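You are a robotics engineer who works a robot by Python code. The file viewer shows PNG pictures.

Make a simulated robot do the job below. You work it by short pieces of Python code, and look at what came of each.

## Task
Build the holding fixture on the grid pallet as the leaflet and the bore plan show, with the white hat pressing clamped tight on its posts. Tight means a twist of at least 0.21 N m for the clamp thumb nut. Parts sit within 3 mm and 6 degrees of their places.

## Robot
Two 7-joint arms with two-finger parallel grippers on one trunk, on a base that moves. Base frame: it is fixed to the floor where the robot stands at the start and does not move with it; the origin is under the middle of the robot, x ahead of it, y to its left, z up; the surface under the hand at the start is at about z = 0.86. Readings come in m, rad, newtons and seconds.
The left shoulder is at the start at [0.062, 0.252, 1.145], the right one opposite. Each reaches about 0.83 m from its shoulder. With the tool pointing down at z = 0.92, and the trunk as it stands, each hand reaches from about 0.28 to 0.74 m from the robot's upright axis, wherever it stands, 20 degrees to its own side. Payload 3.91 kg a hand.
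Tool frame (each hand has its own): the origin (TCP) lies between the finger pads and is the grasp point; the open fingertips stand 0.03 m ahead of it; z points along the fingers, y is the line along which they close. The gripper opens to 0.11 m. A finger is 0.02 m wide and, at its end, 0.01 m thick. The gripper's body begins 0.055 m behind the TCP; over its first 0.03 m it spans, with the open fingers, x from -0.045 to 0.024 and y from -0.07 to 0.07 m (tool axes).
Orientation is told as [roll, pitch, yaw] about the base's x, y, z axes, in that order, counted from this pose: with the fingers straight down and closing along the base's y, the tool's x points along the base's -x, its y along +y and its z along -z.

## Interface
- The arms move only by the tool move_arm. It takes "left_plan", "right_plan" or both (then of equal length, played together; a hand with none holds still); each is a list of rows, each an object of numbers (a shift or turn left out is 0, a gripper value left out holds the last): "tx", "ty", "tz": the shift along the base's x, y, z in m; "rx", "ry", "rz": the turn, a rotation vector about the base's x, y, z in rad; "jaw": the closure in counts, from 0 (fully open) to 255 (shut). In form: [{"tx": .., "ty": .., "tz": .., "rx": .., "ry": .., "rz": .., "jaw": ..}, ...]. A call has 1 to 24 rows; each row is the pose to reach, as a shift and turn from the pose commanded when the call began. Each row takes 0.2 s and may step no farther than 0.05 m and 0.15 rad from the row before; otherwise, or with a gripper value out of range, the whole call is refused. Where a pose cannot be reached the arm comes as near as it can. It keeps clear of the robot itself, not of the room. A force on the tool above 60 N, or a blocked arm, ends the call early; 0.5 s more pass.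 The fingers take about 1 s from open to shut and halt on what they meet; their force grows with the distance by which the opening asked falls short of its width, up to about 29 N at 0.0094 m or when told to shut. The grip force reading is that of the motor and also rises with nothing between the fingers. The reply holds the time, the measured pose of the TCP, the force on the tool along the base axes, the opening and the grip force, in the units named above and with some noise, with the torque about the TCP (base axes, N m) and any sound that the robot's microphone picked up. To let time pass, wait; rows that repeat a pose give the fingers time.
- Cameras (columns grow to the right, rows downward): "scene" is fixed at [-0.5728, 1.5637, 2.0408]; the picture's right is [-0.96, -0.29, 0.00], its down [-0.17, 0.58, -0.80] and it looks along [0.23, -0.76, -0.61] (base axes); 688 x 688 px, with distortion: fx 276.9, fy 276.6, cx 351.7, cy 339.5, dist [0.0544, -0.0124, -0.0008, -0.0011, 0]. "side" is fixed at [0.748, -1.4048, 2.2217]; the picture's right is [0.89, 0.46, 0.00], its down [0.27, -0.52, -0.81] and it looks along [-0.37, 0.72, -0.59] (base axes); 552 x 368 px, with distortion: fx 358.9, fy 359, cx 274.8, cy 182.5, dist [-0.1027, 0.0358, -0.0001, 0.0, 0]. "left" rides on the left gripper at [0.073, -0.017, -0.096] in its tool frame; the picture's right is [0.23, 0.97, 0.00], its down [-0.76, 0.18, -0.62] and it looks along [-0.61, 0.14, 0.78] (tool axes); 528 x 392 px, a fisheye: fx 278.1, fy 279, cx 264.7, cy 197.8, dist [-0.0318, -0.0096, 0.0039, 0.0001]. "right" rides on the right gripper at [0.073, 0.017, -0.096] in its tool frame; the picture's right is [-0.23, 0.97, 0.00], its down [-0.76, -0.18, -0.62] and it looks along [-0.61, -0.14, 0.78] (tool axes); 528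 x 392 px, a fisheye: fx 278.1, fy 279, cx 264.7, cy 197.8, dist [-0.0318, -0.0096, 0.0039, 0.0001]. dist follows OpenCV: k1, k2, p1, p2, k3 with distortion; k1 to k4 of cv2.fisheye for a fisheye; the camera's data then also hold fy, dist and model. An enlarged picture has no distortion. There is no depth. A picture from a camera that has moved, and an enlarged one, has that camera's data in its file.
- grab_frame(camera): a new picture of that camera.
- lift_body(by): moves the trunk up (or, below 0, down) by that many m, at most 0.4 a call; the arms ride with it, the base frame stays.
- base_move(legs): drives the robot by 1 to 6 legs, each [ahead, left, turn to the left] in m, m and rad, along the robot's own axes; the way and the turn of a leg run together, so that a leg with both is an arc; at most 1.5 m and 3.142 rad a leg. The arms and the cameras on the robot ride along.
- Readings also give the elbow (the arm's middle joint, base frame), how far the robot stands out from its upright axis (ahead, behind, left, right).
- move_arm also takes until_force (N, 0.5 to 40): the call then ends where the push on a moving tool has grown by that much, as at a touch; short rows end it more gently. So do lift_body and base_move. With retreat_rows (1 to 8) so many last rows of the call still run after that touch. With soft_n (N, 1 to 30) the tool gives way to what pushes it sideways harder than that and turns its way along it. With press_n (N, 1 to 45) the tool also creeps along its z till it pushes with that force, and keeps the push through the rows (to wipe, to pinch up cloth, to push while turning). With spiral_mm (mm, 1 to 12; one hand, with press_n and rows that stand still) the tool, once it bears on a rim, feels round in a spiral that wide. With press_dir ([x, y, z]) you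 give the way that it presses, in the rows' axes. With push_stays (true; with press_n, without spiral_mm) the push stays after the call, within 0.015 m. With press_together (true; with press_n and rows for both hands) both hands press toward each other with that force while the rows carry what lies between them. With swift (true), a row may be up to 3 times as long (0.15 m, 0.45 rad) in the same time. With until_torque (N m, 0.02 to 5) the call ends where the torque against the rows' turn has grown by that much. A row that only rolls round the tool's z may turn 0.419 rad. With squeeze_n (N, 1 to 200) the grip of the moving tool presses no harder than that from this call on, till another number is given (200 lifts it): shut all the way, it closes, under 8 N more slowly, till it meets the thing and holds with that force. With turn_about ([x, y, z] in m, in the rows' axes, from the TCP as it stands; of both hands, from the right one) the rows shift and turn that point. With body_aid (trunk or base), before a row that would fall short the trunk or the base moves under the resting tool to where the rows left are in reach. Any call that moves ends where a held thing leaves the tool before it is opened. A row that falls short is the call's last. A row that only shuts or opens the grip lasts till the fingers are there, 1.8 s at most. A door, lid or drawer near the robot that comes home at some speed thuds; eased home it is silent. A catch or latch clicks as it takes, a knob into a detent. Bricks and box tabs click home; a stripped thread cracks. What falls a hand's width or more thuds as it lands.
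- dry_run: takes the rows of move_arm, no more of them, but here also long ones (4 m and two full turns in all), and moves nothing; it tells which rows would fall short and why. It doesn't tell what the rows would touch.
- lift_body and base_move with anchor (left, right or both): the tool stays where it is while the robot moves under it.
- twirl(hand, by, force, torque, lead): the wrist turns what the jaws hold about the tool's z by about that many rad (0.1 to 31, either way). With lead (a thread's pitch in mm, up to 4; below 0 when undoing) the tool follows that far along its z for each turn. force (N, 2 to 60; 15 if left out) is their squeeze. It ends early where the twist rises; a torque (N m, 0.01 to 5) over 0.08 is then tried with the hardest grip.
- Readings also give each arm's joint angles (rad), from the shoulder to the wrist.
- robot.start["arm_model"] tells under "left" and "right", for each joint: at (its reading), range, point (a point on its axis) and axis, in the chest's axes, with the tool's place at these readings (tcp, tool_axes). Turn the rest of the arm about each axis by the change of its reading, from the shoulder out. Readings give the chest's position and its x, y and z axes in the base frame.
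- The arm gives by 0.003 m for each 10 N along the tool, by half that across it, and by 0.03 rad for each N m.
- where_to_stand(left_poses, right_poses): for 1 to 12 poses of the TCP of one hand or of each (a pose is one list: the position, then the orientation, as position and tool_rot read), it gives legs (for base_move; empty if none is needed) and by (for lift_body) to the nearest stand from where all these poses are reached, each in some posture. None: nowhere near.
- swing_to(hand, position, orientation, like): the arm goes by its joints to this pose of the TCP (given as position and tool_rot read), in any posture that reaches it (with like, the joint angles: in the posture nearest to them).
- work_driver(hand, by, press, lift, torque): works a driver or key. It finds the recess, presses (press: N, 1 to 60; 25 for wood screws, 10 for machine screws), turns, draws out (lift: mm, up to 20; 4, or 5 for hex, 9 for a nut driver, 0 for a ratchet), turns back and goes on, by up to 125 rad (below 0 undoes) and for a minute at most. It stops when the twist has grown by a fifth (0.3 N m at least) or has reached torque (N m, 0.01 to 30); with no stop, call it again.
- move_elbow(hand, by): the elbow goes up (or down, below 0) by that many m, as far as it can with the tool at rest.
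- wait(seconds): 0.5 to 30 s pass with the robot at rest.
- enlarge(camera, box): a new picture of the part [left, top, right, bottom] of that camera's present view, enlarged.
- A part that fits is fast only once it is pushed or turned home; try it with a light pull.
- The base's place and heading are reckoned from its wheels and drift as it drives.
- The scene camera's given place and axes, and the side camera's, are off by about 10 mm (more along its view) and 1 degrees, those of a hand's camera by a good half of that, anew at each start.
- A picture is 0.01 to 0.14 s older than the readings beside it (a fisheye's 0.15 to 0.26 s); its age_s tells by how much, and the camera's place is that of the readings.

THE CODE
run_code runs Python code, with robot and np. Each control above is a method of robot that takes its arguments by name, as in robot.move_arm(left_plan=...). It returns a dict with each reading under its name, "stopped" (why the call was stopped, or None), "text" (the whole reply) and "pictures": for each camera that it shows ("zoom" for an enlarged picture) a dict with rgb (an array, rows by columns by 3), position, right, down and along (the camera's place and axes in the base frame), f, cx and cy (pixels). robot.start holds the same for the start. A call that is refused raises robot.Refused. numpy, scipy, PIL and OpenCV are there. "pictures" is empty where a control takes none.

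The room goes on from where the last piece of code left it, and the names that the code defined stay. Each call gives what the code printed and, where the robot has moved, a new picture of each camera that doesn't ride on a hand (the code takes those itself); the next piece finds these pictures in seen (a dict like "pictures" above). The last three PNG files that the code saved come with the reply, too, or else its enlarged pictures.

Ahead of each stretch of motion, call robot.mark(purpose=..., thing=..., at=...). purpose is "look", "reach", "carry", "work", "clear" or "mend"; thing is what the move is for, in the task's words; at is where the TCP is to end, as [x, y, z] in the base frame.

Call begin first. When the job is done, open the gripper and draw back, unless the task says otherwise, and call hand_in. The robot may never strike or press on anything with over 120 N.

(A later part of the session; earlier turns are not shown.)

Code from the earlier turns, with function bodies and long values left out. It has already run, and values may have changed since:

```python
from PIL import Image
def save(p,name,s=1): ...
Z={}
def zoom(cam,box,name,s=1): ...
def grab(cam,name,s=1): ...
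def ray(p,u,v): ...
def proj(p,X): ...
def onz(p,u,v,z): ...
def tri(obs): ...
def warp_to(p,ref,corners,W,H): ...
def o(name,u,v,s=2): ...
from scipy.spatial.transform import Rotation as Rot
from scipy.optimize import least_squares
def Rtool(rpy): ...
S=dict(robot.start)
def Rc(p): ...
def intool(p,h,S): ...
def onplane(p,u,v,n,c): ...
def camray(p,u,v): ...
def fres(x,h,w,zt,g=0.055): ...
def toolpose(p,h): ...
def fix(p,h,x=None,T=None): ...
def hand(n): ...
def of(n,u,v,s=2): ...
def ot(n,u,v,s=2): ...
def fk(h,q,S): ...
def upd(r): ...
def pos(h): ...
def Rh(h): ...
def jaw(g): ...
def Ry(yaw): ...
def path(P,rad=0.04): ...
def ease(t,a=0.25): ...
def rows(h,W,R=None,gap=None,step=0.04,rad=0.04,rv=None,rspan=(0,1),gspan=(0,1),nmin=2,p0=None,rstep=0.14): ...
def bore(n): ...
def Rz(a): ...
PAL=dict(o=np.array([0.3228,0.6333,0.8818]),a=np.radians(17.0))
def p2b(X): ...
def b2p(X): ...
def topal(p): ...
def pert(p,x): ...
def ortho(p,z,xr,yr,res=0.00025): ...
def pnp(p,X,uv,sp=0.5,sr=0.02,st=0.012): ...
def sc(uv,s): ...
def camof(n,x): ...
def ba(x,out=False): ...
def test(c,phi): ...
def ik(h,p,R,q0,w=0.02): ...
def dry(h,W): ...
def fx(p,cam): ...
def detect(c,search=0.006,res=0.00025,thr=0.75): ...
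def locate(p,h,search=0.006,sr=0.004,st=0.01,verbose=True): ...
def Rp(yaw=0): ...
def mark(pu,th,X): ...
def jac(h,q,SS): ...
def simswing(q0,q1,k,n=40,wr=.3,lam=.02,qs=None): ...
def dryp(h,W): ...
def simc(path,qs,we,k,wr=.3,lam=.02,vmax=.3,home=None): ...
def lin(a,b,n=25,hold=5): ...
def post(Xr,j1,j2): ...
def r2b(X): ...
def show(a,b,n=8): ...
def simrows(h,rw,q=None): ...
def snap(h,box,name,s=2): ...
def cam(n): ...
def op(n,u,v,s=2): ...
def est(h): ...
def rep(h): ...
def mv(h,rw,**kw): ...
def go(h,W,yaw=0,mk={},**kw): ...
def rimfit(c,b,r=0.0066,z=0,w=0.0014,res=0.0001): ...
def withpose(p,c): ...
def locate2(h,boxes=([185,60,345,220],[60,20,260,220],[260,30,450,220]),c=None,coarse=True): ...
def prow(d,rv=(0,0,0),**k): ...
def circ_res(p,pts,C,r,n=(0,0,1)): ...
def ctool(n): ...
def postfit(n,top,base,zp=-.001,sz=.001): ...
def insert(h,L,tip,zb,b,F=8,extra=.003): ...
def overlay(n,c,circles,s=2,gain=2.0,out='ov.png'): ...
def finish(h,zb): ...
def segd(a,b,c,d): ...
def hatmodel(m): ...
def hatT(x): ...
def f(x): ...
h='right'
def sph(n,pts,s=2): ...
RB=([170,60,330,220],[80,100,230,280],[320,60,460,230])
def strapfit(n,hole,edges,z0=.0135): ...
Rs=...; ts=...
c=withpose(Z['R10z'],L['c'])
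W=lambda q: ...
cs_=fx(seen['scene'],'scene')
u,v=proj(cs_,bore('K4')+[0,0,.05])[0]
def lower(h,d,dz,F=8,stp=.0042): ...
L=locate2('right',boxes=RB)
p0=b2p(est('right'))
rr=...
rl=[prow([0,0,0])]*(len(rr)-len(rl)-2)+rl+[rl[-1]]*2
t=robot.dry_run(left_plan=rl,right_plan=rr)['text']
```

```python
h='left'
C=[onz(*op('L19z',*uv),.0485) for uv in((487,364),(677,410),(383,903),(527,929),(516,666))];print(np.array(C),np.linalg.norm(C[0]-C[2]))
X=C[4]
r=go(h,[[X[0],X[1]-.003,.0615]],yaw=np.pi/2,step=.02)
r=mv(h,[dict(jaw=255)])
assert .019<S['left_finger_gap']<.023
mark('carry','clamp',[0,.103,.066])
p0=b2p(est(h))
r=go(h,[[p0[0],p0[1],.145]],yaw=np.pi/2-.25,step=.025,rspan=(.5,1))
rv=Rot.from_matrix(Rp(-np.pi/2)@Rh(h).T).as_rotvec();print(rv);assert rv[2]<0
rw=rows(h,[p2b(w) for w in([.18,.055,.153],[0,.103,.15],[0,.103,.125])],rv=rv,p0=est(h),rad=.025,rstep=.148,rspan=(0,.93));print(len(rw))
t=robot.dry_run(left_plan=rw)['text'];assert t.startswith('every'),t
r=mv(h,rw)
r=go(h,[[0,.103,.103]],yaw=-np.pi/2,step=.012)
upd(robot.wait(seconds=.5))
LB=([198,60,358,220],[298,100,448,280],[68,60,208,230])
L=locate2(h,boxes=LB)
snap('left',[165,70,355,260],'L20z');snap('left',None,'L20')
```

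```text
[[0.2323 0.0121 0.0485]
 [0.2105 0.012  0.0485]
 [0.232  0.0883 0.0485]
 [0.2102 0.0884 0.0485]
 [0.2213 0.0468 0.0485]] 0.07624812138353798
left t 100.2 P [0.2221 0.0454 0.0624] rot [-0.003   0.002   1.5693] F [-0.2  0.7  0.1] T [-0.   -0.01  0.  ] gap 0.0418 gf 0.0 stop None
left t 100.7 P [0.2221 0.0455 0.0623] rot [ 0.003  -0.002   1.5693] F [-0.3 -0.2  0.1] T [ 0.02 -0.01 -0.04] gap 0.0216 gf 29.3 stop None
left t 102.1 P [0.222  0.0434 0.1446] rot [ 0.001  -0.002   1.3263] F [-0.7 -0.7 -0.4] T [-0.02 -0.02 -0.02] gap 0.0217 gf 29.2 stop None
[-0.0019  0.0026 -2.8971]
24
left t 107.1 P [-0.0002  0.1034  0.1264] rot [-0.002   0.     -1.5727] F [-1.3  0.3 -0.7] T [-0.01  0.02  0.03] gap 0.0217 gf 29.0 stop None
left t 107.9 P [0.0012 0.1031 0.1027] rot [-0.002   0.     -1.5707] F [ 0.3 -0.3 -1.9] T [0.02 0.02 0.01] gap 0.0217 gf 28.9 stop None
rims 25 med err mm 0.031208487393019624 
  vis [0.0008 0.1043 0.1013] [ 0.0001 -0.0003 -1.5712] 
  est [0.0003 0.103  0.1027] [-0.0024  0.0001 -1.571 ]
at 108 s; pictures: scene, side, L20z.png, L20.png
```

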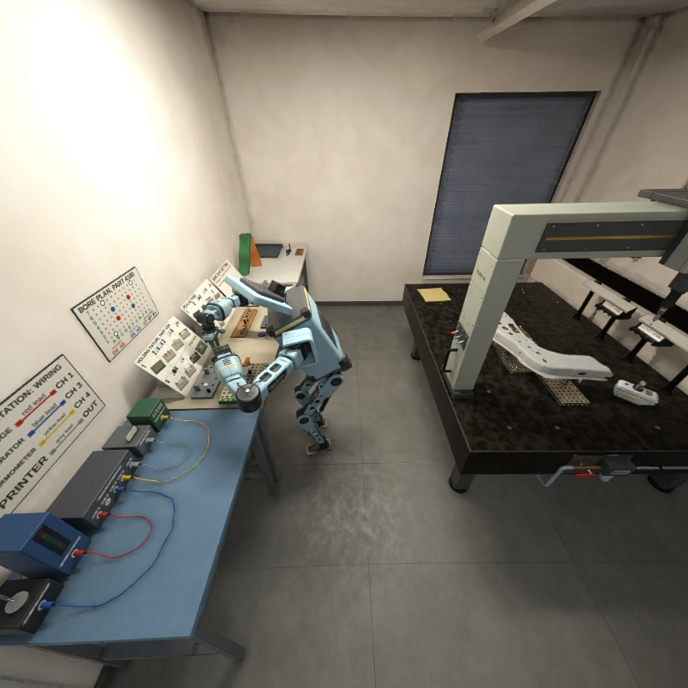

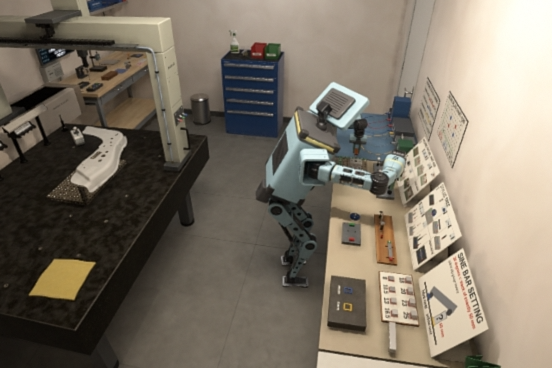

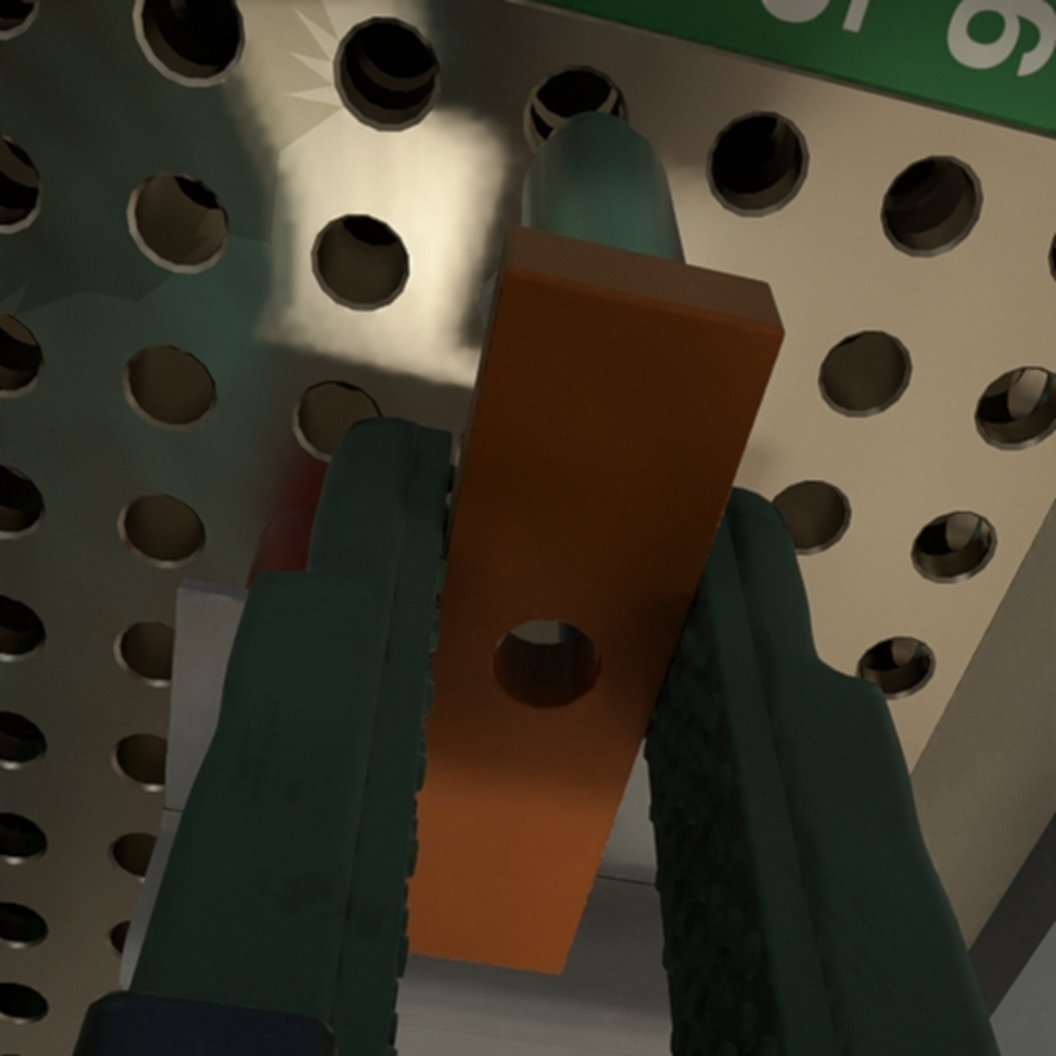

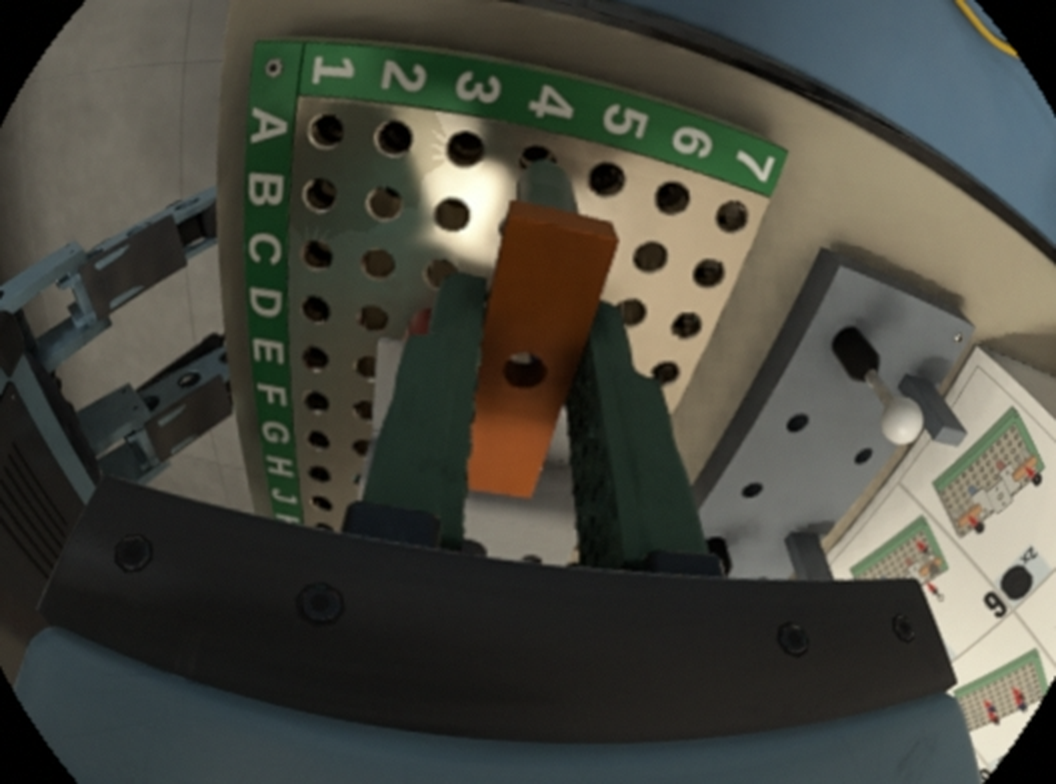

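```python
Rs,ts=strapfit('L20z',[(493,662),(601,664),(549,619),(546,708)],[('m',(500,285)),('m',(452,530)),('p',(780,346)),('p',(735,480)),('p',(635,765)),('p',(566,964)),('h',(525,270)),('h',(765,328)),('n',(420,955)),('n',(550,974))],.0125)
a,b_=W([0,0,.01]),W([.025,0,.063]);print(a,b_)
d=.7*(bore('A4')-b_)+.3*(bore('B4')-a);print(d)
c=withpose(Z['L20z'],L['c'])
overlay('L20z',c,[(W([0,0,0]),.0048,'lime'),(W([.025,0,.053]),.008,'red'),(W([.025,0,.063]),.0058,'yellow'),(bore('A4'),.0069,'lime')])
assert np.abs(d[:2]).max()<.004
r=lower(h,d,W([0,0,0])[2]-.053+.002)
```

```text
strap [-0.0021  0.0001  0.0122 -0.0029 -0.0038 -0.0027  0.0049  0.0346] [-0.8 -0.3  0.5  0.6 -0.9  1.  -0.8  0.4 -0.3 -0.   1.8 -1.7 -0.  -0.1 -0.6 -0.8 -0.2]
[0.001  0.1022 0.0791] [0.0011 0.127  0.026 ]
[-0.0011 -0.002  -0.0419]
left t 110.7 P [-0.0003  0.1001  0.0675] rot [ 0.     -0.002  -1.5727] F [0.1 1.7 5.7] T [-0.09  0.03  0.01] gap 0.0217 gf 28.8 stop None
at 111 s; pictures: scene, side, ov.png
```

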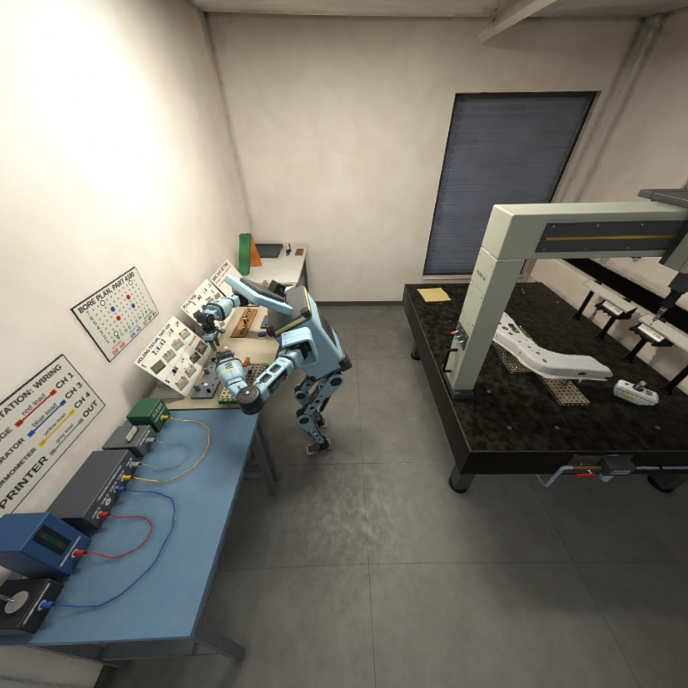

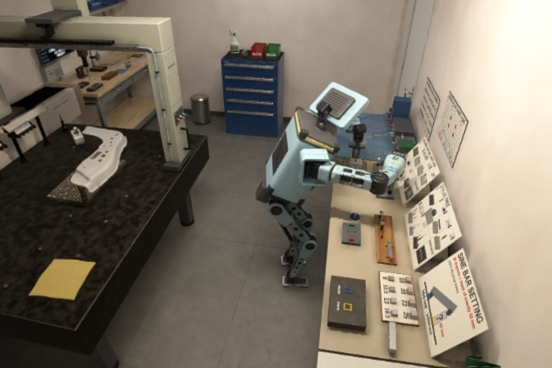

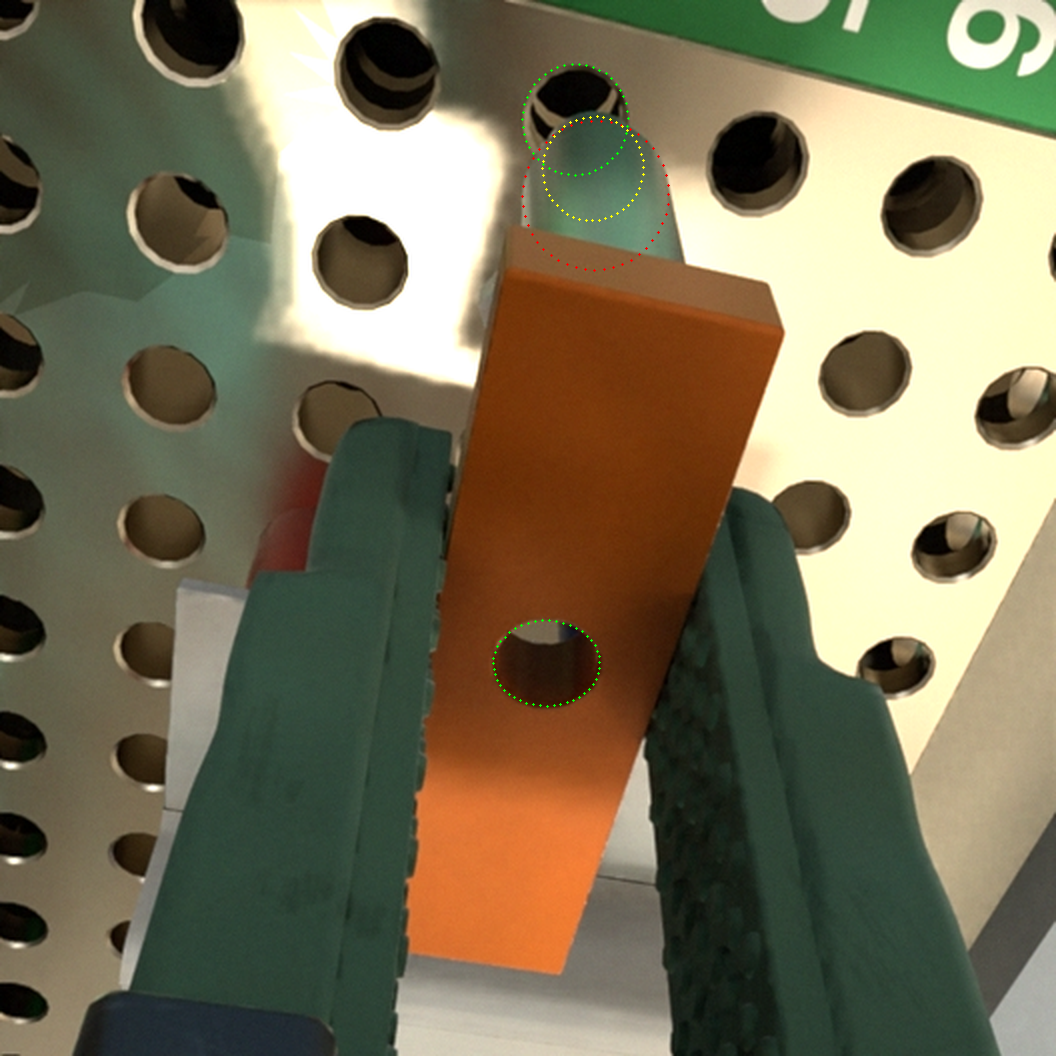

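```python
mark('clear','clamp',[.06,.12,.14])
r=mv('left',[dict(jaw=jaw(.044))])
L=locate2('left',boxes=LB);print('hole top',W([0,0,0]))
snap('left',[165,70,355,260],'L21z')
Lst=L
V=np.array([onz(*op('R12z',*uv),.012) for uv in((336,526),(335,610),(377,680),(448,722),(534,726),(611,689),(661,623),(670,539),(633,459),(557,411),(464,407),(383,450))])
cN=V.mean(0);print(cN,np.linalg.norm(V-cN,axis=1),np.degrees(np.arctan2((V-cN)[:,1],(V-cN)[:,0]))%30)
print(onplane(*op('R12z',552,368),[1,0,0],V[9][0]),onplane(*op('R12z',464,364),[1,0,0],V[10][0]))
V2=np.array([onz(*op('L10z',*uv),.012) for uv in((325,882),(350,921),(394,946),(447,950),(495,934),(527,903),(535,859))])
c2=onz(*op('L10z',430,870),.012);print(c2,np.linalg.norm(V2-c2,axis=1),np.degrees(np.arctan2((V2-c2)[:,1],(V2-c2)[:,0]))%30)
print(tri([op('R12z',501,574),(fx(Z['rack'],'scene'),*sc((588,169),1.5)),(fx(Z['rack2'],'side'),*sc((620,544),2))]))
p=snap('right',[300,60,420,180],'R13z');overlay('R13z',cam('R13z'),[],gain=3)
```

```text
left t 111.7 P [-0.0002  0.1002  0.0675] rot [-0.002  -0.002  -1.5707] F [0.7 0.6 0. ] T [ 0.    0.   -0.01] gap 0.044 gf 0.2 stop None
rims 18 med err mm 0.016836283736852697 
  vis [0.0001 0.1021 0.0657] [-0.0002 -0.0024 -1.5723] 
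  est [-0.0005  0.1005  0.0674] [-0.0017 -0.0018 -1.5702]
hole top [0.0002 0.0999 0.0536]
[ 0.2149 -0.226   0.012 ] [0.0148 0.0149 0.0148 0.0148 0.0149 0.0148 0.0149 0.0148 0.0149 0.0148 0.0148 0.0148] [29.3473 29.1754 28.7031 28.4812 29.1624 29.5113 28.9425 28.9172 29.3528 29.0728 29.0659 28.9288]
[ 0.2022 -0.2184  0.0011] [ 0.2001 -0.2257  0.0011]
[ 0.2246 -0.1723  0.012 ] [0.015  0.0149 0.015  0.0148 0.0147 0.0148 0.0148] [20.8112 20.6462 20.4113 20.4819 20.5163 19.264  20.1446]
(array([ 0.2148, -0.2262,  0.0122]), [array([-1.3,  0.3]), array([-0.3,  0.3]), array([-0.2, -0.1])])
at 112 s; pictures: scene, side, L21z.png, R13z.png, ov.png
```

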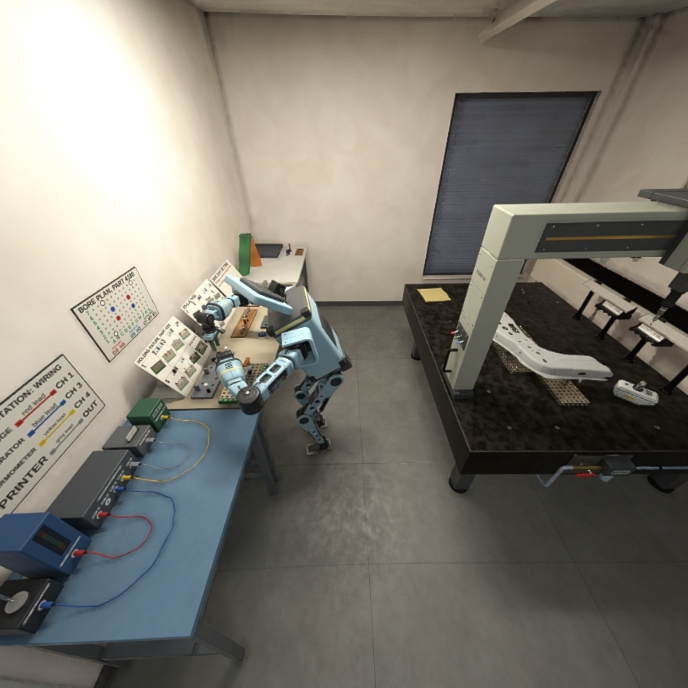

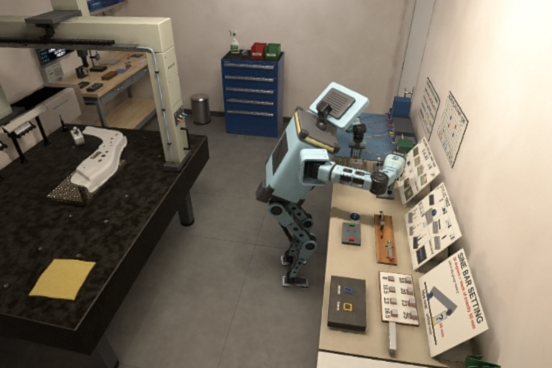

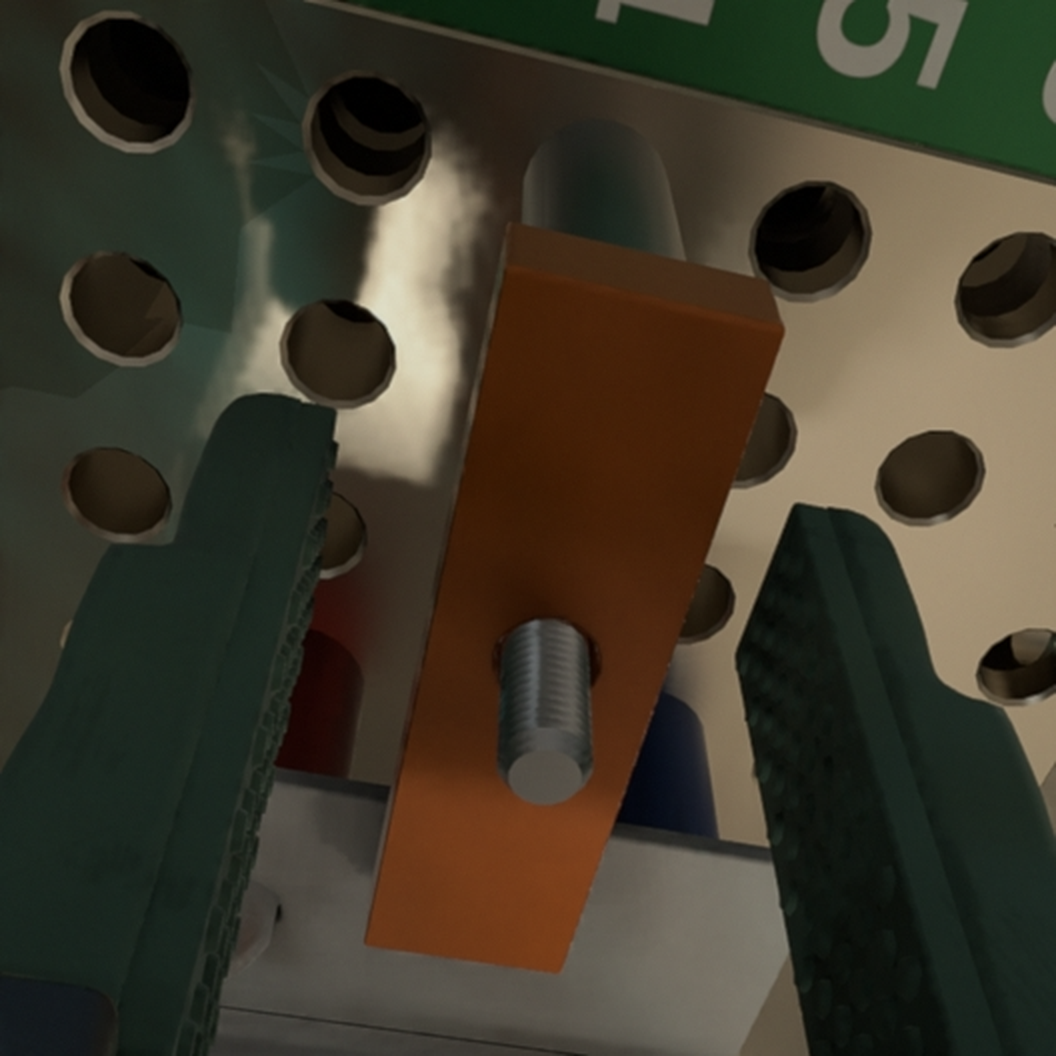

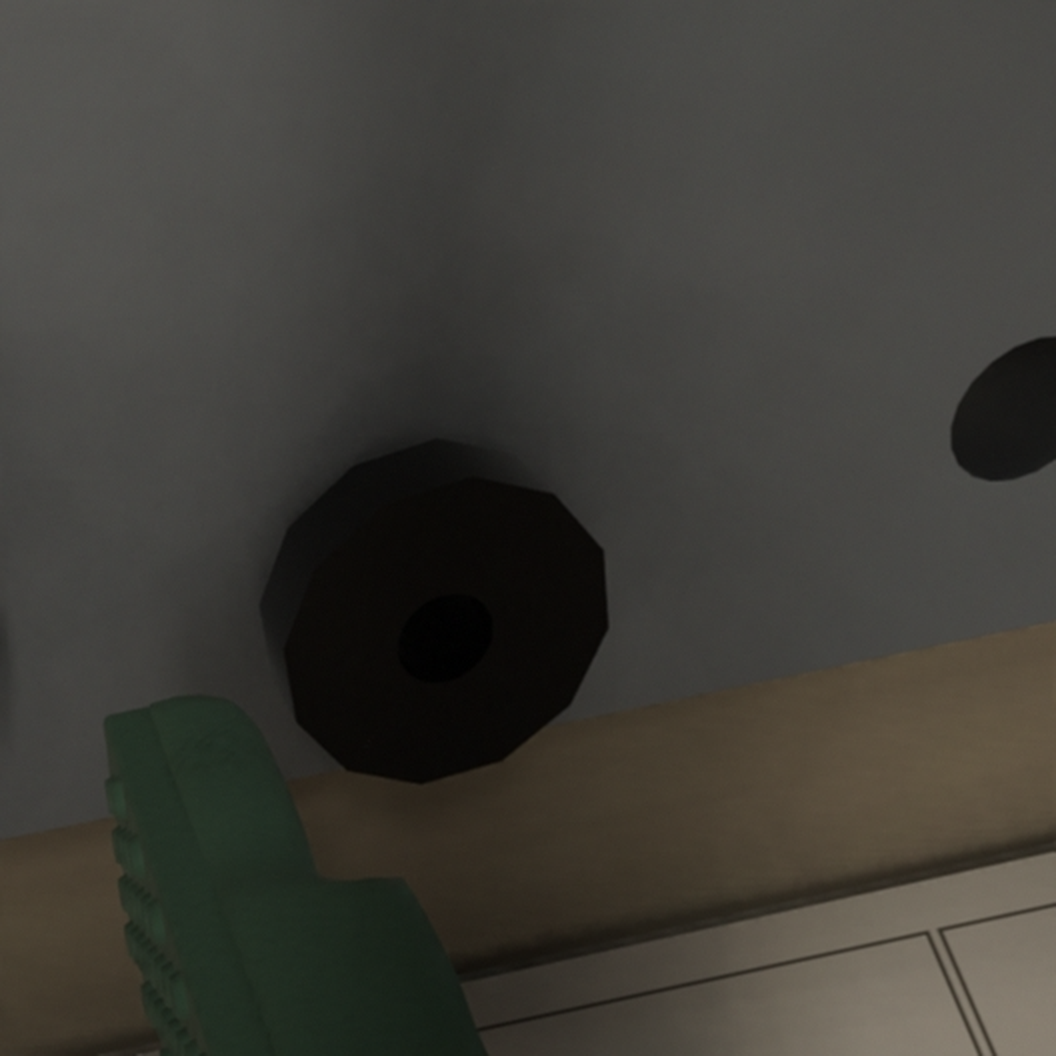

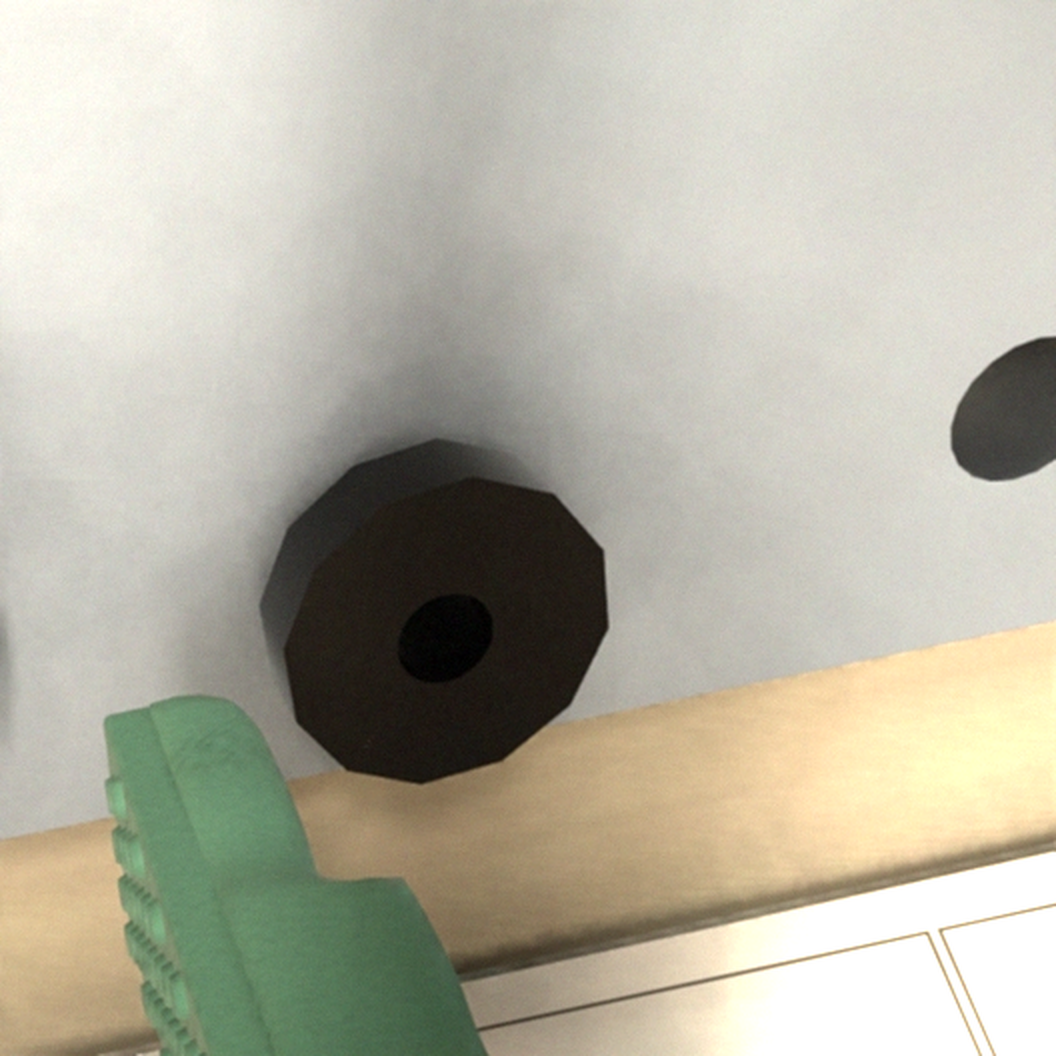

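```python
c=withpose(Z['L21z'],Lst['c']);print('stud B top',onplane(c,*sc((545,777),2),[0,1,0],.1))
p0=b2p(est('left'))
rl=rows('left',[p2b(w) for w in([p0[0],p0[1],.135],[.08,.115,.14])],Rp(np.radians(5)),p0=p2b(p0),rspan=(.27,1),rad=.025,rstep=.148)
rr=rows('right',[p2b([.2149,-.226,.0295])],Rp(np.radians(14)),p0=est('right'),step=.015,rspan=(0,.7))
rr=[prow([0,0,0])]*(len(rl)-len(rr)-2)+rr+[rr[-1]]*2
print(len(rl),[round(w['tz'],3) for w in rl],[round(w['rz'],2) for w in rl])
t=robot.dry_run(left_plan=rl,right_plan=rr)['text'];assert t.startswith('every'),t
assert all(abs(w['rz'])<.1 for w in rl if w['tz']<.03)
mark('reach','clamp thumb nut',[.2149,-.226,.0295])
r=upd(robot.move_arm(left_plan=rl,right_plan=rr));rep('left');rep('right')
def bright(n,g=2.5,s=2):
    a=np.asarray(Z[n]['rgb']).astype(float)/255;im=Image.fromarray((255*np.clip(a*g,0,1)**.75).astype(np.uint8));im.resize((im.width*s,im.height*s),Image.LANCZOS).save(n+'.png')
snap('right',[215,100,335,220],'R14z');bright('R14z')
```

```text
stud B top [0.    0.1   0.069]
18 [0.001, 0.005, 0.01, 0.019, 0.029, 0.039, 0.049, 0.059, 0.066, 0.069, 0.07, 0.07, 0.071, 0.071, 0.072, 0.072, 0.073, 0.073] [0.0, 0.0, 0.0, 0.0, 0.0, 0.06, 0.19, 0.34, 0.48, 0.62, 0.77, 0.91, 1.05, 1.2, 1.34, 1.48, 1.61, 1.66]
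left t 115.8 P [0.0805 0.1147 0.1373] rot [0.004  0.002  0.0913] F [-0.4 -0.2  0.4] T [-0.    0.02 -0.01] gap 0.044 gf 0.1 stop None
right t 115.8 P [ 0.2133 -0.2262  0.0295] rot [0.     0.005  0.2463] F [-0.6  0.6 -0.4] T [ 0.02  0.   -0.03] gap 0.0437 gf 0.0 stop None
at 116 s; pictures: scene, side, R14z.png
```

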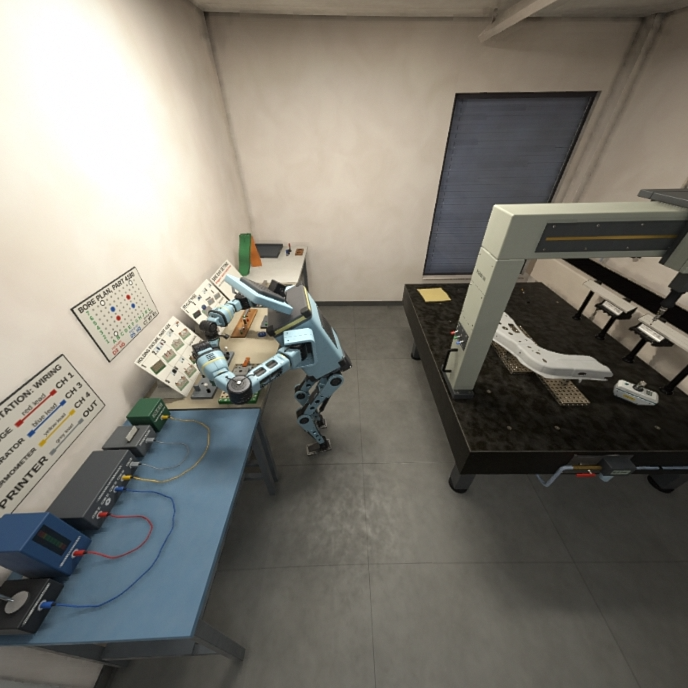

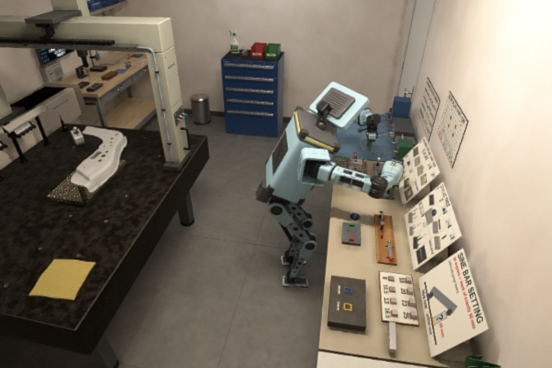

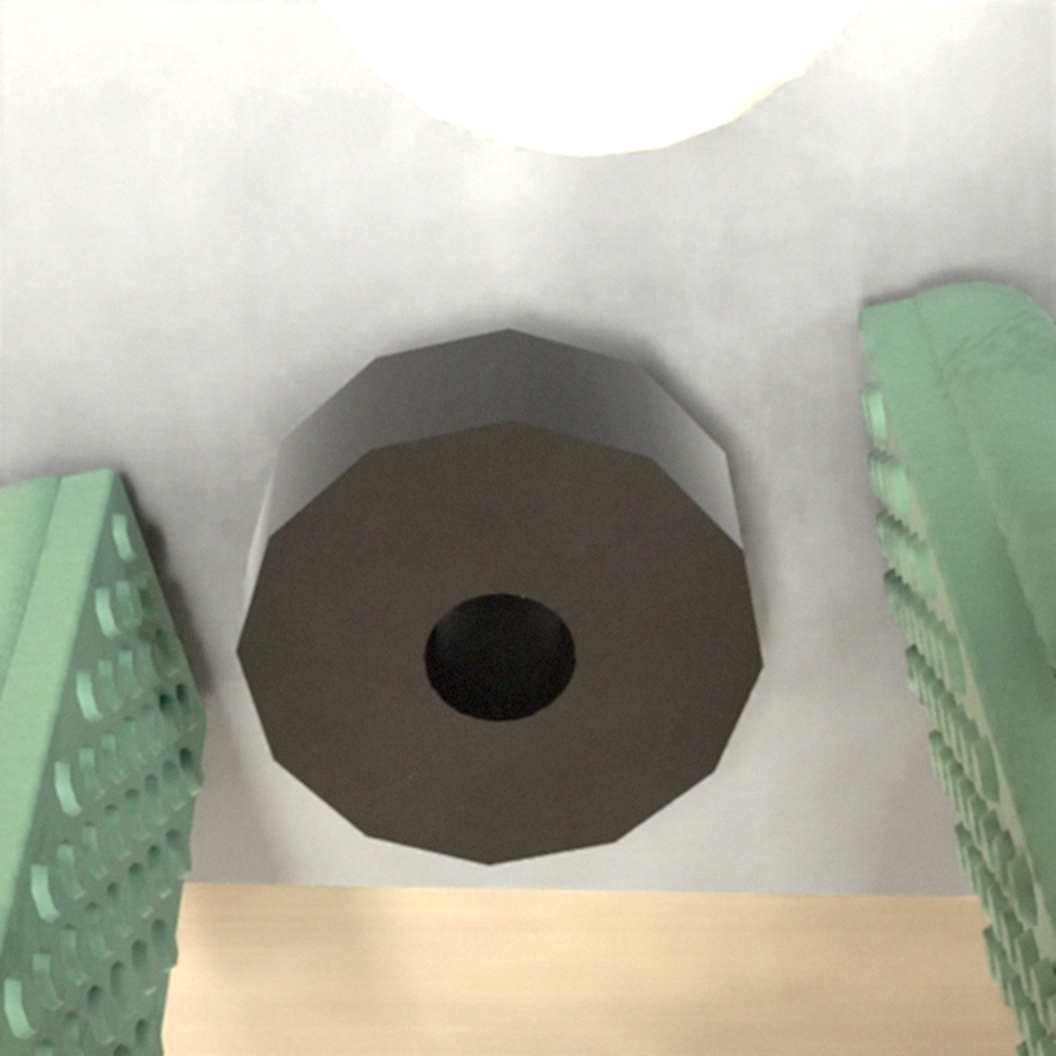

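```python
def nutfit(n,pts,r=.01495,c=None,x0=(0,0,.018)):
    p=ctool(n) if c is None else c
    s=least_squares(lambda x:np.array(circ_res(p,pts,x,r))/.0001,x0,x_scale=.001);print('nut',s.x,s.fun.round(1));return s.x
N=nutfit('R14z',[(237,651),(273,760),(366,835),(491,865),(615,843),(714,774),(763,665),(743,551),(651,459),(512,420),(371,449),(269,538)])
h='right'
d=Rz(-PAL['a'])@Rh(h)@(np.r_[N[:2],0]-[-.0008,0,0]);print(d);assert np.abs(d).max()<.004
r=mv(h,[prow([d[0],d[1],0],jaw=jaw(.038)),prow([d[0],d[1],0],jaw=jaw(.033)),prow([d[0],d[1],0],jaw=255)])
assert .026<S['right_finger_gap']<.031
mark('carry','clamp thumb nut',[0,-.1,.103])
p0=b2p(est(h))
r=go(h,[[p0[0],p0[1],.135],[0,-.1,.135],[0,-.1,.115]],yaw=np.radians(60),rad=.03,rspan=(.3,1))
upd(robot.wait(seconds=.5))
L=locate2(h,boxes=RB);print(S['right_joint angles'],[l for l in S['text'].split('\n') if 'allow' in l])
snap('right',[215,100,335,220],'R15z');bright('R15z');snap('right',None,'R15')
```

```text
nut [-0.0002 -0.0011  0.0162] [-0.5  0.4 -0.6 -0.2  0.5  0.7 -0.5 -0.2 -0.5  0.3  0.7 -0. ]
[-0.0004 -0.0012  0.    ]
right t 116.7 P [ 0.2139 -0.2272  0.0306] rot [0.     0.003  0.2463] F [0.  0.8 0.9] T [0.   0.01 0.02] gap 0.028 gf 28.9 stop None
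right t 119.5 P [-0.0004 -0.1     0.1156] rot [-0.002  -0.002   1.0463] F [ 0.4  0.7 -1.2] T [-0.01 -0.02 -0.01] gap 0.028 gf 28.9 stop None
rims 26 med err mm 0.033024916071655586 
  vis [-0.001  -0.1013  0.1143] [ 0.0006 -0.0039  1.0458] 
  est [-0.0002 -0.1005  0.115 ] [ 0.0015 -0.0026  1.0434]
[2.053, 0.176, -1.477, 1.944, 1.634, -1.649, 0.932] []
at 120 s; pictures: scene, side, R15z.png, R15.png
```

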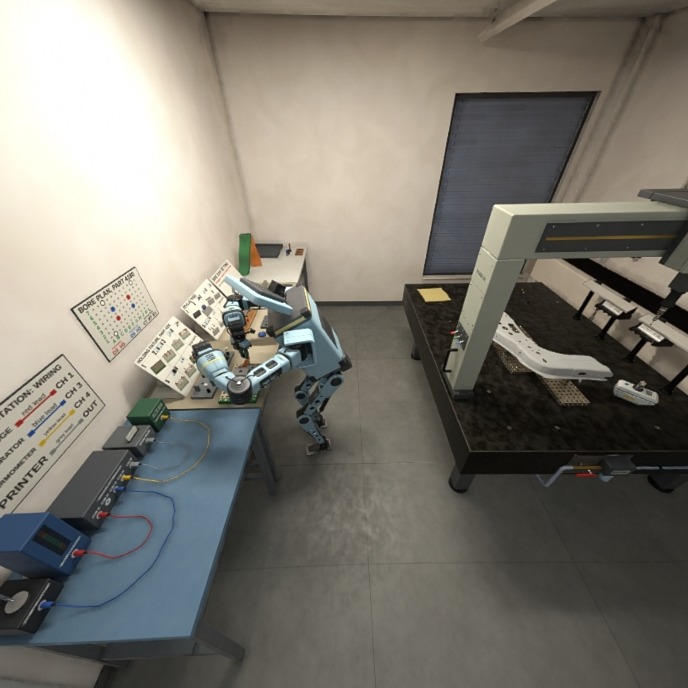

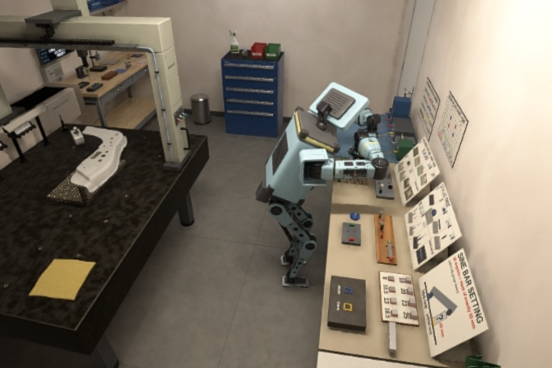

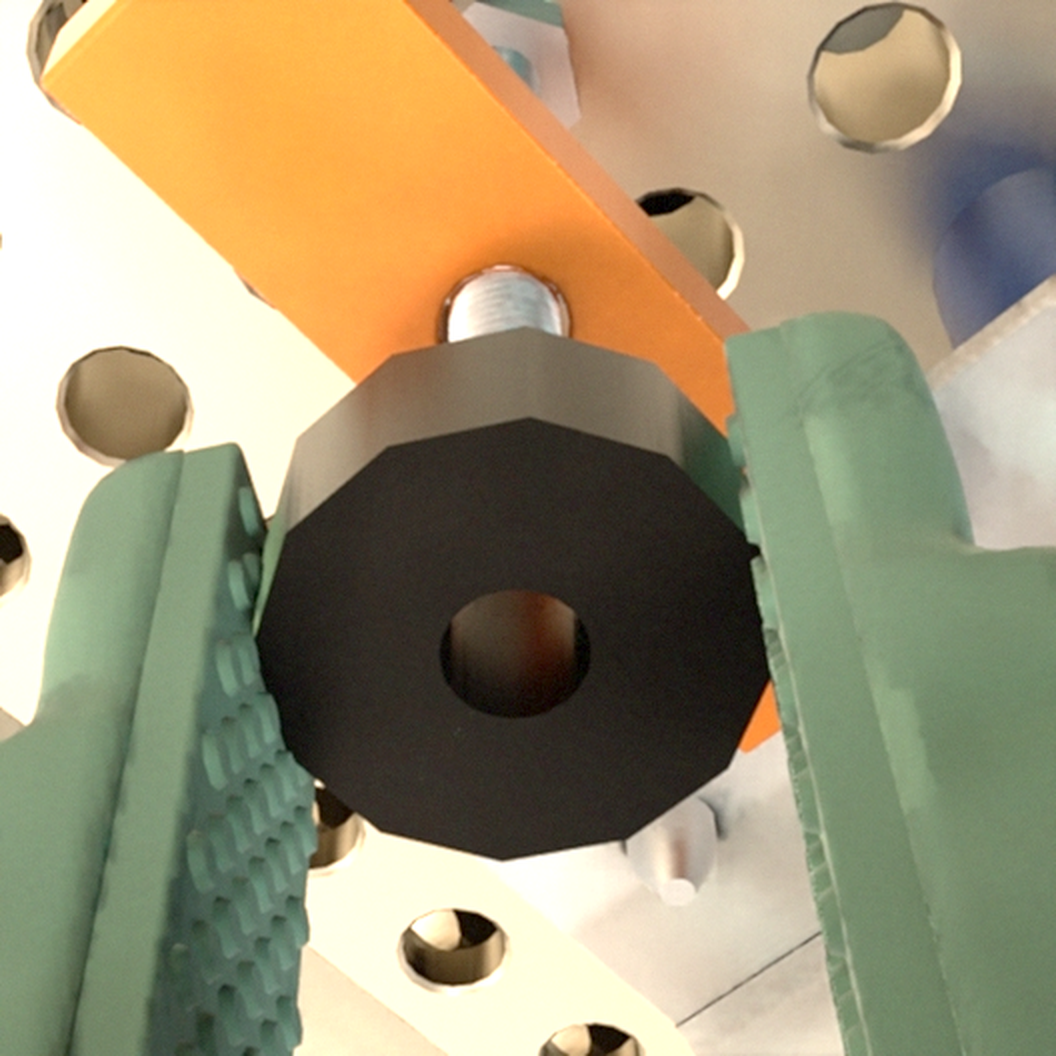

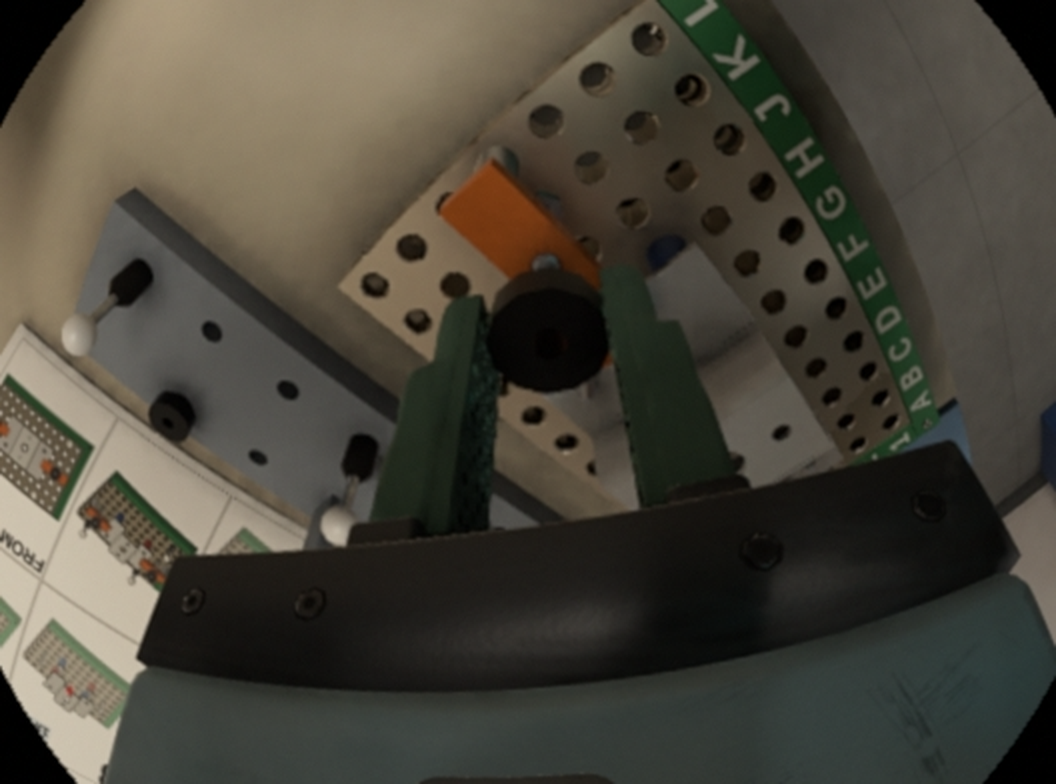

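```python
N=nutfit('R15z',[(383,833),(506,861),(629,839),(729,770),(667,456),(528,417),(388,447),(287,535)])
B=L['t']+L['R']@(N+[0,0,.017]);d=bore('K4')-B;print(B,d)
r=lower(h,d,B[2]-.053+.001,F=4,stp=.0025)
L=locate2(h,boxes=RB);print('nut bottom',L['t']+L['R']@(N+[0,0,.017]))
snap('right',[215,100,335,220],'R16z');bright('R16z',1.8)
```

```text
nut [-0.0004 -0.0002  0.0166] [ 0.1 -0.4  0.   0.5 -0.8  0.3  0.5 -0.2]
[-0.0006 -0.1009  0.0806] [ 0.0006  0.0009 -0.0806]
right t 122.7 P [-0.0006 -0.0985  0.0929] rot [ 0.001  -0.003   1.0443] F [ 0.7 -0.5 -0.1] T [-0.05 -0.02 -0.02] gap 0.0267 gf 29.0 stop stopped in row 11 (right hand): the force on the tool changed by as much as was asked; the commanded pose now lies on the row's line, as far along as the tool got
    ["stopped in row 11 (right hand): the force on the tool changed by as much as was asked; the commanded pose now lies on the row's line, as far along as the tool got"]
rims 23 med err mm 0.029265733448309576 
  vis [-0.0002 -0.0996  0.0921] [-0.0003 -0.0024  1.0445] 
  est [ 0.0005 -0.0982  0.0923] [ 0.0008 -0.0029  1.0429]
nut bottom [ 0.0002 -0.0993  0.0584]
at 123 s; pictures: scene, side, R16z.png
```

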